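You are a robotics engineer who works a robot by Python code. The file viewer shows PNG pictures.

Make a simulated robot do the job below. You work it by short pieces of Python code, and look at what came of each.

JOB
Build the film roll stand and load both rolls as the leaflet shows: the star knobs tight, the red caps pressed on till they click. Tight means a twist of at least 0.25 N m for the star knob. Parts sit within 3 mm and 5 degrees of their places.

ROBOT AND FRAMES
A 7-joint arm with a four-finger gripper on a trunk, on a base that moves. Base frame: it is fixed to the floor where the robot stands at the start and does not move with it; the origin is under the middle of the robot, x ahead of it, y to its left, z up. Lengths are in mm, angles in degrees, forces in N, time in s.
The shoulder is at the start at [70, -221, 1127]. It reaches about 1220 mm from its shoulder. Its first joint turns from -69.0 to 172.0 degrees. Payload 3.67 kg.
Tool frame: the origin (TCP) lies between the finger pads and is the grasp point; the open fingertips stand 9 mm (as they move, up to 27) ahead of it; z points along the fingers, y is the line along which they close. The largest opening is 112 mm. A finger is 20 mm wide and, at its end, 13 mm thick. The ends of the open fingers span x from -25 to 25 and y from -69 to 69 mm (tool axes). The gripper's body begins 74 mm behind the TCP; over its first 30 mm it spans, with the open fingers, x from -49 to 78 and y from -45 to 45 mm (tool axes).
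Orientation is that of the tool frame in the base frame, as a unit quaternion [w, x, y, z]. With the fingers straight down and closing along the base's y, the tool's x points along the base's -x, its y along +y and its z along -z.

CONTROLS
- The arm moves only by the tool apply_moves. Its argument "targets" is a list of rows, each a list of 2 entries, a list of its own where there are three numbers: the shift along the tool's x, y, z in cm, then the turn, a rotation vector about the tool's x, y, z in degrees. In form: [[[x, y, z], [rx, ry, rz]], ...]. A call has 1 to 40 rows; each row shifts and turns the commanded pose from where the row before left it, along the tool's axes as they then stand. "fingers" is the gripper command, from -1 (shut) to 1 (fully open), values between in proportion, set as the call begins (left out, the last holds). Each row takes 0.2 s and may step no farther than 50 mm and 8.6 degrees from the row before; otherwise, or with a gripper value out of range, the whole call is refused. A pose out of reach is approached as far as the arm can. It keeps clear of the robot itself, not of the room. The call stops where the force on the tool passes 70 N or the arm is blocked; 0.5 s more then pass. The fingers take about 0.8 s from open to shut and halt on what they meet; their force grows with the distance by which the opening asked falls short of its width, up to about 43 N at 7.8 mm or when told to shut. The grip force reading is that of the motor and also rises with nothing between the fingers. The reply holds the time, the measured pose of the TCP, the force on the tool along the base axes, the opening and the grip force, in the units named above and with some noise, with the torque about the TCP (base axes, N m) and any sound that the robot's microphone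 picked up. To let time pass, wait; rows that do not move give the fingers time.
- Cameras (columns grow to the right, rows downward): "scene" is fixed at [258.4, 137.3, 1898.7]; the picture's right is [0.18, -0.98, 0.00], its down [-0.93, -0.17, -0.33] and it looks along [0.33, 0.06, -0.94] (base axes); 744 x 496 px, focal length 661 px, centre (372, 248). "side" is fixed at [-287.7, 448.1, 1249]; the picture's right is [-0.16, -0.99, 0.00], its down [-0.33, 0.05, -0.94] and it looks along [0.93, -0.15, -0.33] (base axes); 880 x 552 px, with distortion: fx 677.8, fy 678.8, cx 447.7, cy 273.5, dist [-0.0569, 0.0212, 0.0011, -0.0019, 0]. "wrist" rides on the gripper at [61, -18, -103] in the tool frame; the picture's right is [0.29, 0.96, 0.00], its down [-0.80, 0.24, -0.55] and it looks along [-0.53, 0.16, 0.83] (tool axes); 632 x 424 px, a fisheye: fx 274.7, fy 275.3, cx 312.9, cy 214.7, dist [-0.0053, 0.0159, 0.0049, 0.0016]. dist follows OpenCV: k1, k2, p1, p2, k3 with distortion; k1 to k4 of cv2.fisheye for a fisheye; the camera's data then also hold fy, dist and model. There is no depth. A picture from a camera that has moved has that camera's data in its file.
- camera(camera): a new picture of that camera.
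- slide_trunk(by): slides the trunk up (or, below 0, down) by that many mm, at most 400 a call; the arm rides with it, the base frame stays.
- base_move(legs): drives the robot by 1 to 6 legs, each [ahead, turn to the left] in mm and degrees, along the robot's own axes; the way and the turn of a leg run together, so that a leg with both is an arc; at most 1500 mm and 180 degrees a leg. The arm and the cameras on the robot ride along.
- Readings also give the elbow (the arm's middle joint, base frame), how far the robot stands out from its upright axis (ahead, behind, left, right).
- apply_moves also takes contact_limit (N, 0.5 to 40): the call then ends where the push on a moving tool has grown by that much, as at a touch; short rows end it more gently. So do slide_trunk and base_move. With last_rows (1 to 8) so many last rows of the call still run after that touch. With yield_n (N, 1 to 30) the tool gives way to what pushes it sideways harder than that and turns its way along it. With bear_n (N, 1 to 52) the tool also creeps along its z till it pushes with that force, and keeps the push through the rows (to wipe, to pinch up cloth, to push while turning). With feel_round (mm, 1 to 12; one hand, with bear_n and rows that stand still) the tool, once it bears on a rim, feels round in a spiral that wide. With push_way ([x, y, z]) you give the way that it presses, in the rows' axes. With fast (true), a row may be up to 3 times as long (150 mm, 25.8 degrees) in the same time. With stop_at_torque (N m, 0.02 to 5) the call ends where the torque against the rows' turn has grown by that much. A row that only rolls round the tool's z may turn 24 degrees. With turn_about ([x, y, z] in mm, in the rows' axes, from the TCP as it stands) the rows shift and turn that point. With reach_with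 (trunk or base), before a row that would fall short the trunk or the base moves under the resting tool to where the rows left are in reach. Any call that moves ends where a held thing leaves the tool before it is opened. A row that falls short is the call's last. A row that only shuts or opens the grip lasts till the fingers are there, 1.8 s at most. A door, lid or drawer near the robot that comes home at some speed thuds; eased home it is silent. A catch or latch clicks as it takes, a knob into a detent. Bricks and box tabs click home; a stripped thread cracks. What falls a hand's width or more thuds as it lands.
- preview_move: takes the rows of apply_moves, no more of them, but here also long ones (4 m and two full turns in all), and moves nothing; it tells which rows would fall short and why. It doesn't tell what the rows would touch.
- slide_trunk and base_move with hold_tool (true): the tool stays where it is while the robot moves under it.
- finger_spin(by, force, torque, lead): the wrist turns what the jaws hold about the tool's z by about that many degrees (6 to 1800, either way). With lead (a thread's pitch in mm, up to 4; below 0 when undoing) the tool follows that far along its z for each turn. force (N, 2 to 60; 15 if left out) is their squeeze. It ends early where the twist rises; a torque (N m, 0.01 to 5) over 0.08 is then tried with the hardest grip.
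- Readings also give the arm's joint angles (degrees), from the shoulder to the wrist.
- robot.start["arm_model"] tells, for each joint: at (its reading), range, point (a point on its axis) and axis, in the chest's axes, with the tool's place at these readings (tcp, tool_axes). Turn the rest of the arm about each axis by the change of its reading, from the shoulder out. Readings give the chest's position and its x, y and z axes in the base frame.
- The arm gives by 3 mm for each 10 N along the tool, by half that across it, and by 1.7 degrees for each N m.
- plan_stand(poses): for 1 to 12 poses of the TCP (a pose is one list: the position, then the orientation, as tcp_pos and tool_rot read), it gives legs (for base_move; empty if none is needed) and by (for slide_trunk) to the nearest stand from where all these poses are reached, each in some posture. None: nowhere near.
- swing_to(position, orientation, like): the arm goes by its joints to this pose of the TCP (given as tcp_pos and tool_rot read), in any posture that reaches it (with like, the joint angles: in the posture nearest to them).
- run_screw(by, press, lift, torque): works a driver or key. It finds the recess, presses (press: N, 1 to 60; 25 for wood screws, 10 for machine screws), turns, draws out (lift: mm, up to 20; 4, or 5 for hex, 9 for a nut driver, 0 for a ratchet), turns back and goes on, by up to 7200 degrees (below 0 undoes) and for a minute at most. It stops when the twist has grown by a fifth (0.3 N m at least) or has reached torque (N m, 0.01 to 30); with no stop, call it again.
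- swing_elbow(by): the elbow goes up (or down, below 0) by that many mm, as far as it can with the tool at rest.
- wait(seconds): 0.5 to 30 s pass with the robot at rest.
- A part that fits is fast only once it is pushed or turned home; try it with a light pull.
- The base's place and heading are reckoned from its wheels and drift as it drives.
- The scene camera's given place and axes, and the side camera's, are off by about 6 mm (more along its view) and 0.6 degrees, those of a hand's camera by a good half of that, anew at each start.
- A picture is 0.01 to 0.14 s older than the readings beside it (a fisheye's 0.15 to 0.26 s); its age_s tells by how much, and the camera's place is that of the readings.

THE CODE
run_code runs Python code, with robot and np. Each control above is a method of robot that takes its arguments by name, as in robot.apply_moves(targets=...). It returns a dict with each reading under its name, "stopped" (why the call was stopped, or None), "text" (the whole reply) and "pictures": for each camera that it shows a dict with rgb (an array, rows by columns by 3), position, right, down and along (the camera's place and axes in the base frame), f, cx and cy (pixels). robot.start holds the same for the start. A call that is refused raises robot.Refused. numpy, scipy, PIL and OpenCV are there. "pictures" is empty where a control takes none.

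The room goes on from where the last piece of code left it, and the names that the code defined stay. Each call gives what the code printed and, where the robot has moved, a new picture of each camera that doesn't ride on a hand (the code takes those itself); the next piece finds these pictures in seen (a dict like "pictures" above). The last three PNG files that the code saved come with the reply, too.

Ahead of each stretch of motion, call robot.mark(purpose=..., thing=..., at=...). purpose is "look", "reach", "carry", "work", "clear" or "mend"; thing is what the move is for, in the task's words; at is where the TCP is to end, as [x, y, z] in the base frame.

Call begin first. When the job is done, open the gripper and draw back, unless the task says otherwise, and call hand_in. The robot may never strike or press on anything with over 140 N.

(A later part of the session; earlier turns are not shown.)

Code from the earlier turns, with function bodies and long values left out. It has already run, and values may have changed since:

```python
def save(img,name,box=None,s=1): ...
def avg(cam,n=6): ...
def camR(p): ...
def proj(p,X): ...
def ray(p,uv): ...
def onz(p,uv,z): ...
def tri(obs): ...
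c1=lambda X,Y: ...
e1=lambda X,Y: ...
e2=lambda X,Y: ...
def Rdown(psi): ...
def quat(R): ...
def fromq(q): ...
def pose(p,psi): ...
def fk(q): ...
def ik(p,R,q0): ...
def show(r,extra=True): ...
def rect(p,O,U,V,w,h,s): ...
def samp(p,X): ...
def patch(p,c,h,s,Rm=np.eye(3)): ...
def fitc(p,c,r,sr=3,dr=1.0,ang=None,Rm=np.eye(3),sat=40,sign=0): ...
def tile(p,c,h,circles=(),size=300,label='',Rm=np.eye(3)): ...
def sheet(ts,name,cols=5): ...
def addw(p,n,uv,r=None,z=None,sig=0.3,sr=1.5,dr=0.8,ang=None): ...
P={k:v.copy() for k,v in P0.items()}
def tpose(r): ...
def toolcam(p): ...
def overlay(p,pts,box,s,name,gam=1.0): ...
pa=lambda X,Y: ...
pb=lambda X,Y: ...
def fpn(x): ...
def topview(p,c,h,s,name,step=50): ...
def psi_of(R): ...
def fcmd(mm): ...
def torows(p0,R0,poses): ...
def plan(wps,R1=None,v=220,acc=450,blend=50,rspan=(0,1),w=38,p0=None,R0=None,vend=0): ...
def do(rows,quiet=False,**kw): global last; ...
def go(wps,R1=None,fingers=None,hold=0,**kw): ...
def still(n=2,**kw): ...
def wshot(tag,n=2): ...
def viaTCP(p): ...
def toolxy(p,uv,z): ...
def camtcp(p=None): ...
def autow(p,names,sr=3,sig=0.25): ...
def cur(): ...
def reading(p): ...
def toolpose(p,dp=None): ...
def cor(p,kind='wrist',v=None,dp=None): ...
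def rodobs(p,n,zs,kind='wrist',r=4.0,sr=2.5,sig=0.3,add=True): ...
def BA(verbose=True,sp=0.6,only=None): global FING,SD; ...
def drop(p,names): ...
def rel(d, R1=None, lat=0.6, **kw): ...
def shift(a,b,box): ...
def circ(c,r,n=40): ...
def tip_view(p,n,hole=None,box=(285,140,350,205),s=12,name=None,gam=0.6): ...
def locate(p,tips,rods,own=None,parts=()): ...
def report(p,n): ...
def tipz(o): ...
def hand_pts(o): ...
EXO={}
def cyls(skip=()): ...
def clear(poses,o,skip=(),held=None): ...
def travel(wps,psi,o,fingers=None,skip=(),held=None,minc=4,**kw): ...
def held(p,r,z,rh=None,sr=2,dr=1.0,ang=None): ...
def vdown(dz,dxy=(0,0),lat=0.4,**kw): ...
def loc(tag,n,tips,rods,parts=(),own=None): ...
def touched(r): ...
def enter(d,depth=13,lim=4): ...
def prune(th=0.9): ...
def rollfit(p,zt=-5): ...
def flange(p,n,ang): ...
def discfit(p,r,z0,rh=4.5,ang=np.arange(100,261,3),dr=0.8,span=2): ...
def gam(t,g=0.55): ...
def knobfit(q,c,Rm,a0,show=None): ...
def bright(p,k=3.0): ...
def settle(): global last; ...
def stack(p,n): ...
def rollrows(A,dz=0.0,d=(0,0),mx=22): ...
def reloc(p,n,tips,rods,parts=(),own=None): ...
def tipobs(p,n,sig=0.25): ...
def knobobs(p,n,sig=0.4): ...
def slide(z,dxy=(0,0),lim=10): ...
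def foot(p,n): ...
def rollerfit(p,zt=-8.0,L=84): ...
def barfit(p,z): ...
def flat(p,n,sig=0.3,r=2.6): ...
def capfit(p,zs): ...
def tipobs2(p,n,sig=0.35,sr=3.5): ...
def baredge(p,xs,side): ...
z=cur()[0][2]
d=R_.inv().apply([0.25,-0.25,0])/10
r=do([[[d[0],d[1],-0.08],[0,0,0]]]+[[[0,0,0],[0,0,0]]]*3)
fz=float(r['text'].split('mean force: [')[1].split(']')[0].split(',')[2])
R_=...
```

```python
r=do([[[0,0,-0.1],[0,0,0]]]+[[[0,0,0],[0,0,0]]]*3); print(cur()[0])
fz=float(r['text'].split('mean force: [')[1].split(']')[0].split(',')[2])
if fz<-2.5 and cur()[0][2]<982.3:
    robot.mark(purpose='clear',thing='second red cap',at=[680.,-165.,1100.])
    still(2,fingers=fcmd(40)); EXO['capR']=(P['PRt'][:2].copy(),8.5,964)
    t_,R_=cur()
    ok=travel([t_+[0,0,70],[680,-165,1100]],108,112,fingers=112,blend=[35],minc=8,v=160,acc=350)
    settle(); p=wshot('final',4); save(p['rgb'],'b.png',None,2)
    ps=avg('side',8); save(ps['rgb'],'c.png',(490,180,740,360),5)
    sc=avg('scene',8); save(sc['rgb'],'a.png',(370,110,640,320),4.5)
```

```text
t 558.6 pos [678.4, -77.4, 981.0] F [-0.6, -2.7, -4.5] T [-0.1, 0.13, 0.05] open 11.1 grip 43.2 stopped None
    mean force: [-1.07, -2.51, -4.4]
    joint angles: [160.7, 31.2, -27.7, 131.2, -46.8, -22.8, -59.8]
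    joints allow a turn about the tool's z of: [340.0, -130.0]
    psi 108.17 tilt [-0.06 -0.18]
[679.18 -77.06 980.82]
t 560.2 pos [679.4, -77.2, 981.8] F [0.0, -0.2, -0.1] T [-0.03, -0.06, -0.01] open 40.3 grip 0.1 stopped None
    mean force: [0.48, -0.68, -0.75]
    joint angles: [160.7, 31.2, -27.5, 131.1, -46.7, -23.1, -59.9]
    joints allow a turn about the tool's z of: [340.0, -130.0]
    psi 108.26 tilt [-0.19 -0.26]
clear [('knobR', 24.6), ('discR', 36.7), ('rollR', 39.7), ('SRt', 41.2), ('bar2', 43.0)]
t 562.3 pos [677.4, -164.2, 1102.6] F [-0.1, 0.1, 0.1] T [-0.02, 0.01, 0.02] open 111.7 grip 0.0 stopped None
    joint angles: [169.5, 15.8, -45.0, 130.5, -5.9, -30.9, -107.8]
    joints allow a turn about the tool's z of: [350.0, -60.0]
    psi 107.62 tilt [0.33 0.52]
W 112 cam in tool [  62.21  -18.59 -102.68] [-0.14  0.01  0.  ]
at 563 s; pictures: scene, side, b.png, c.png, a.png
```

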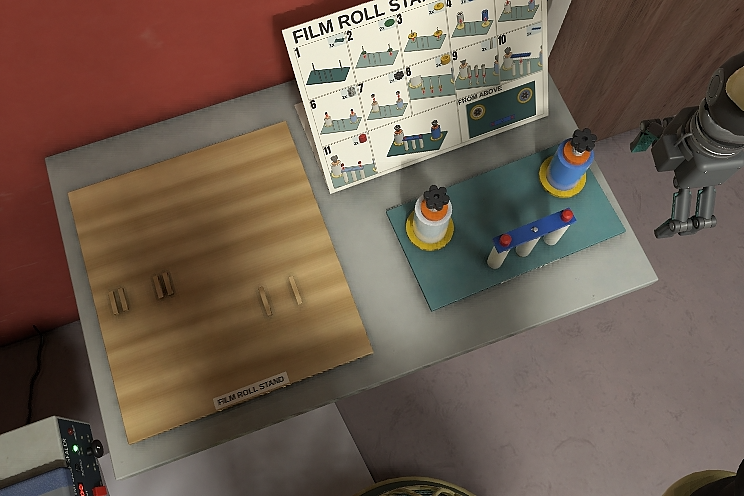

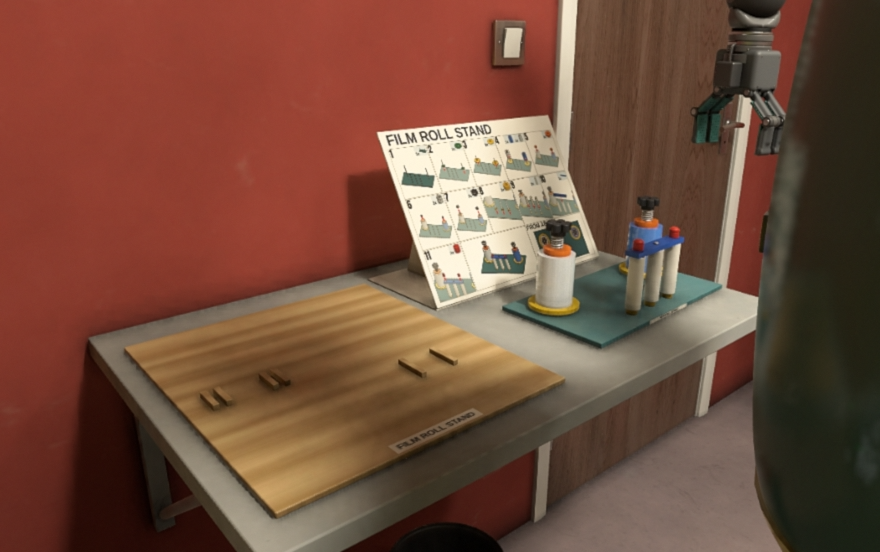

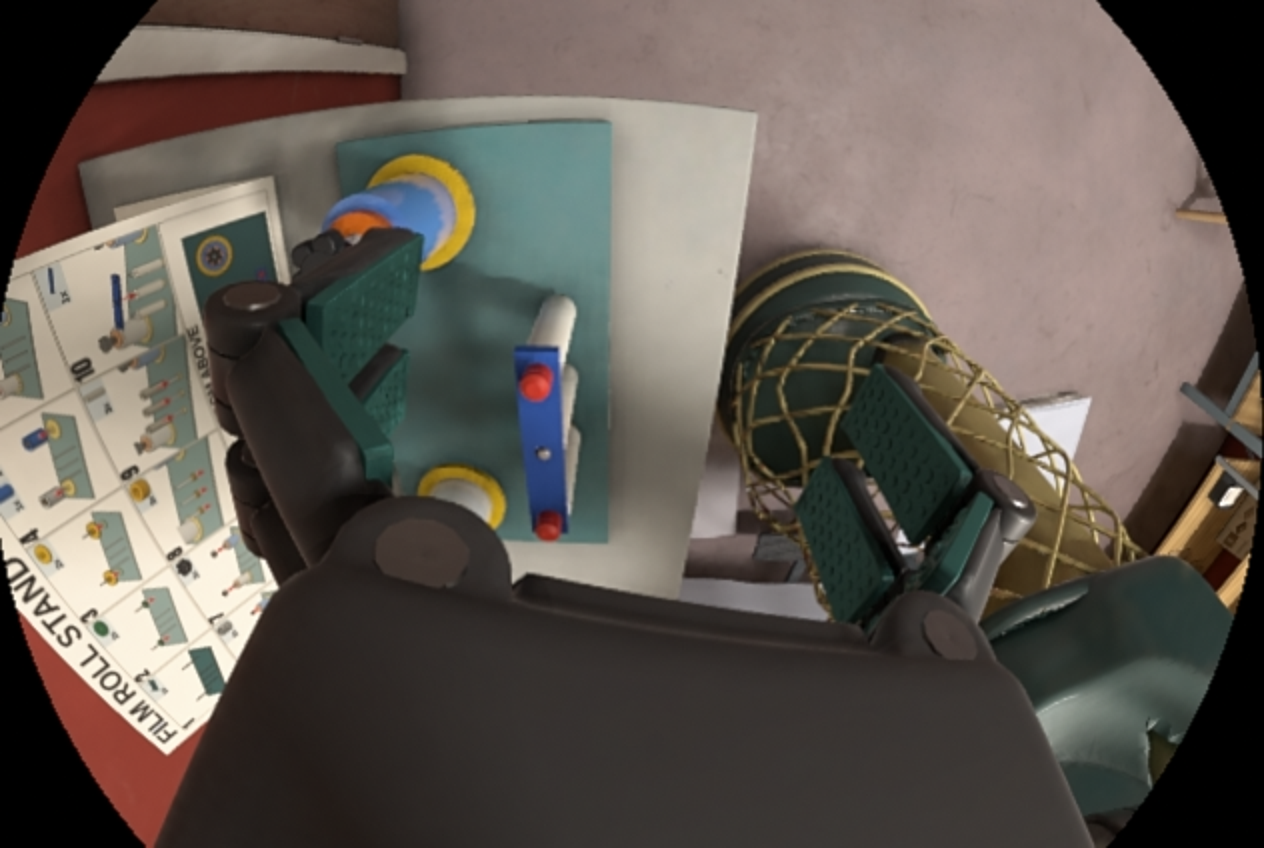

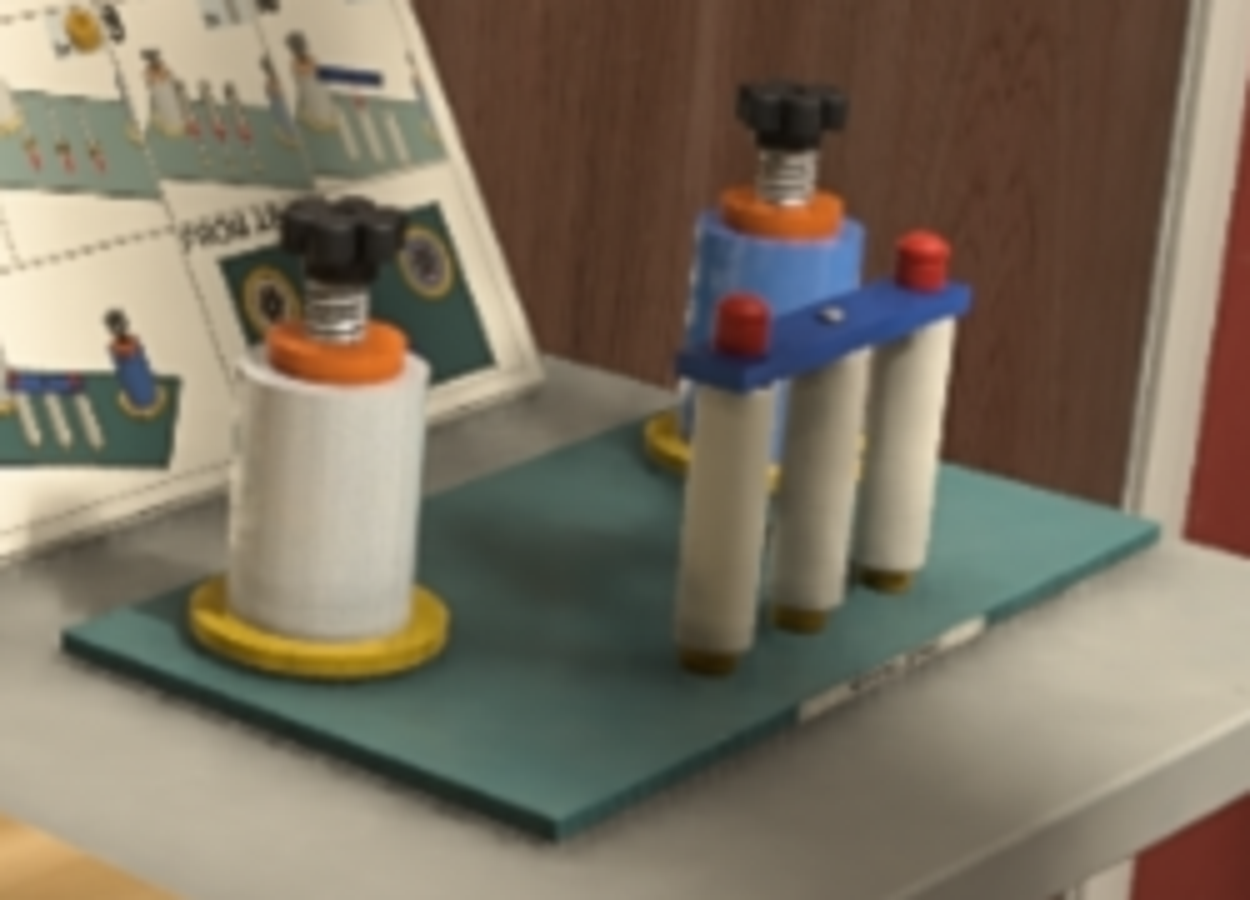

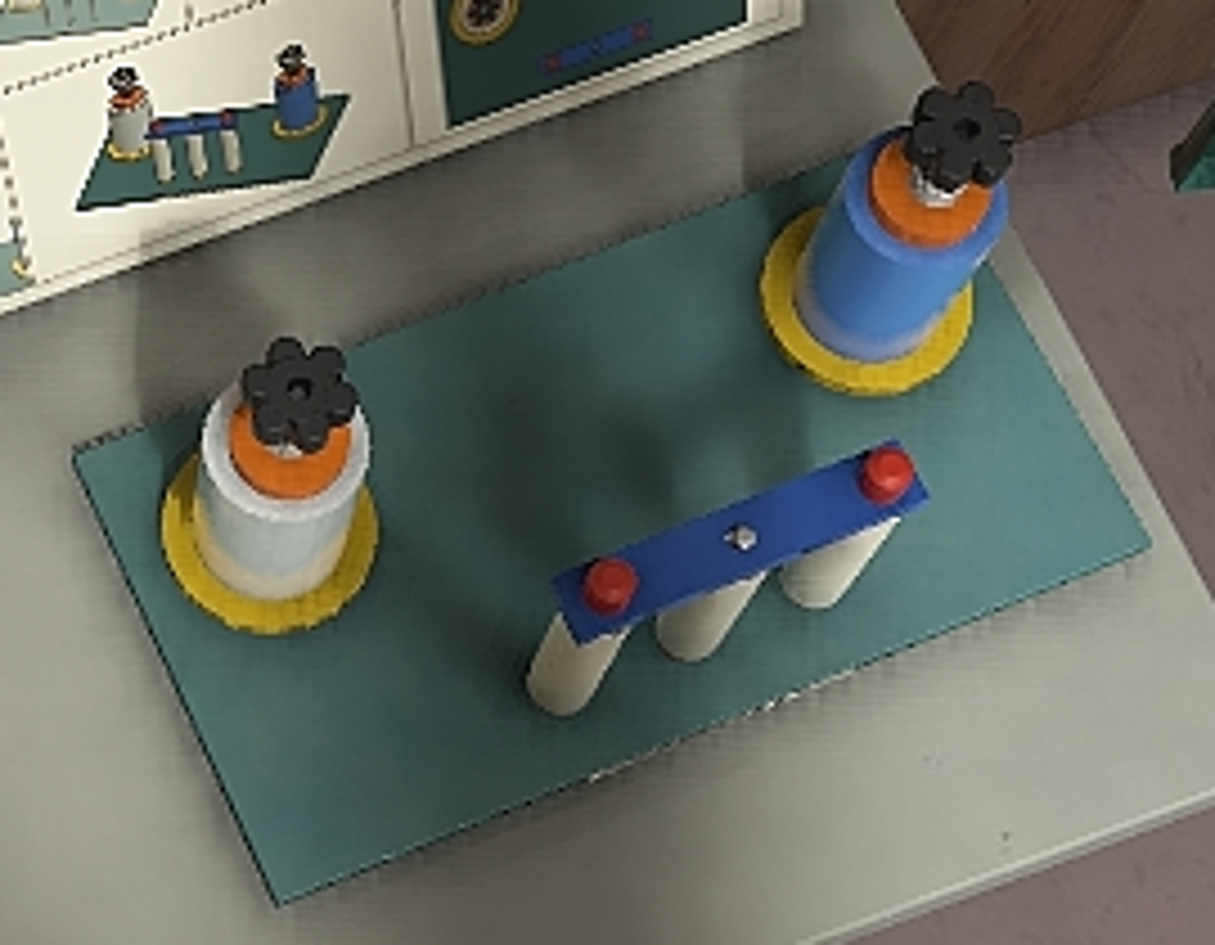

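Request:
hand_in()

```text
Handed in.
```

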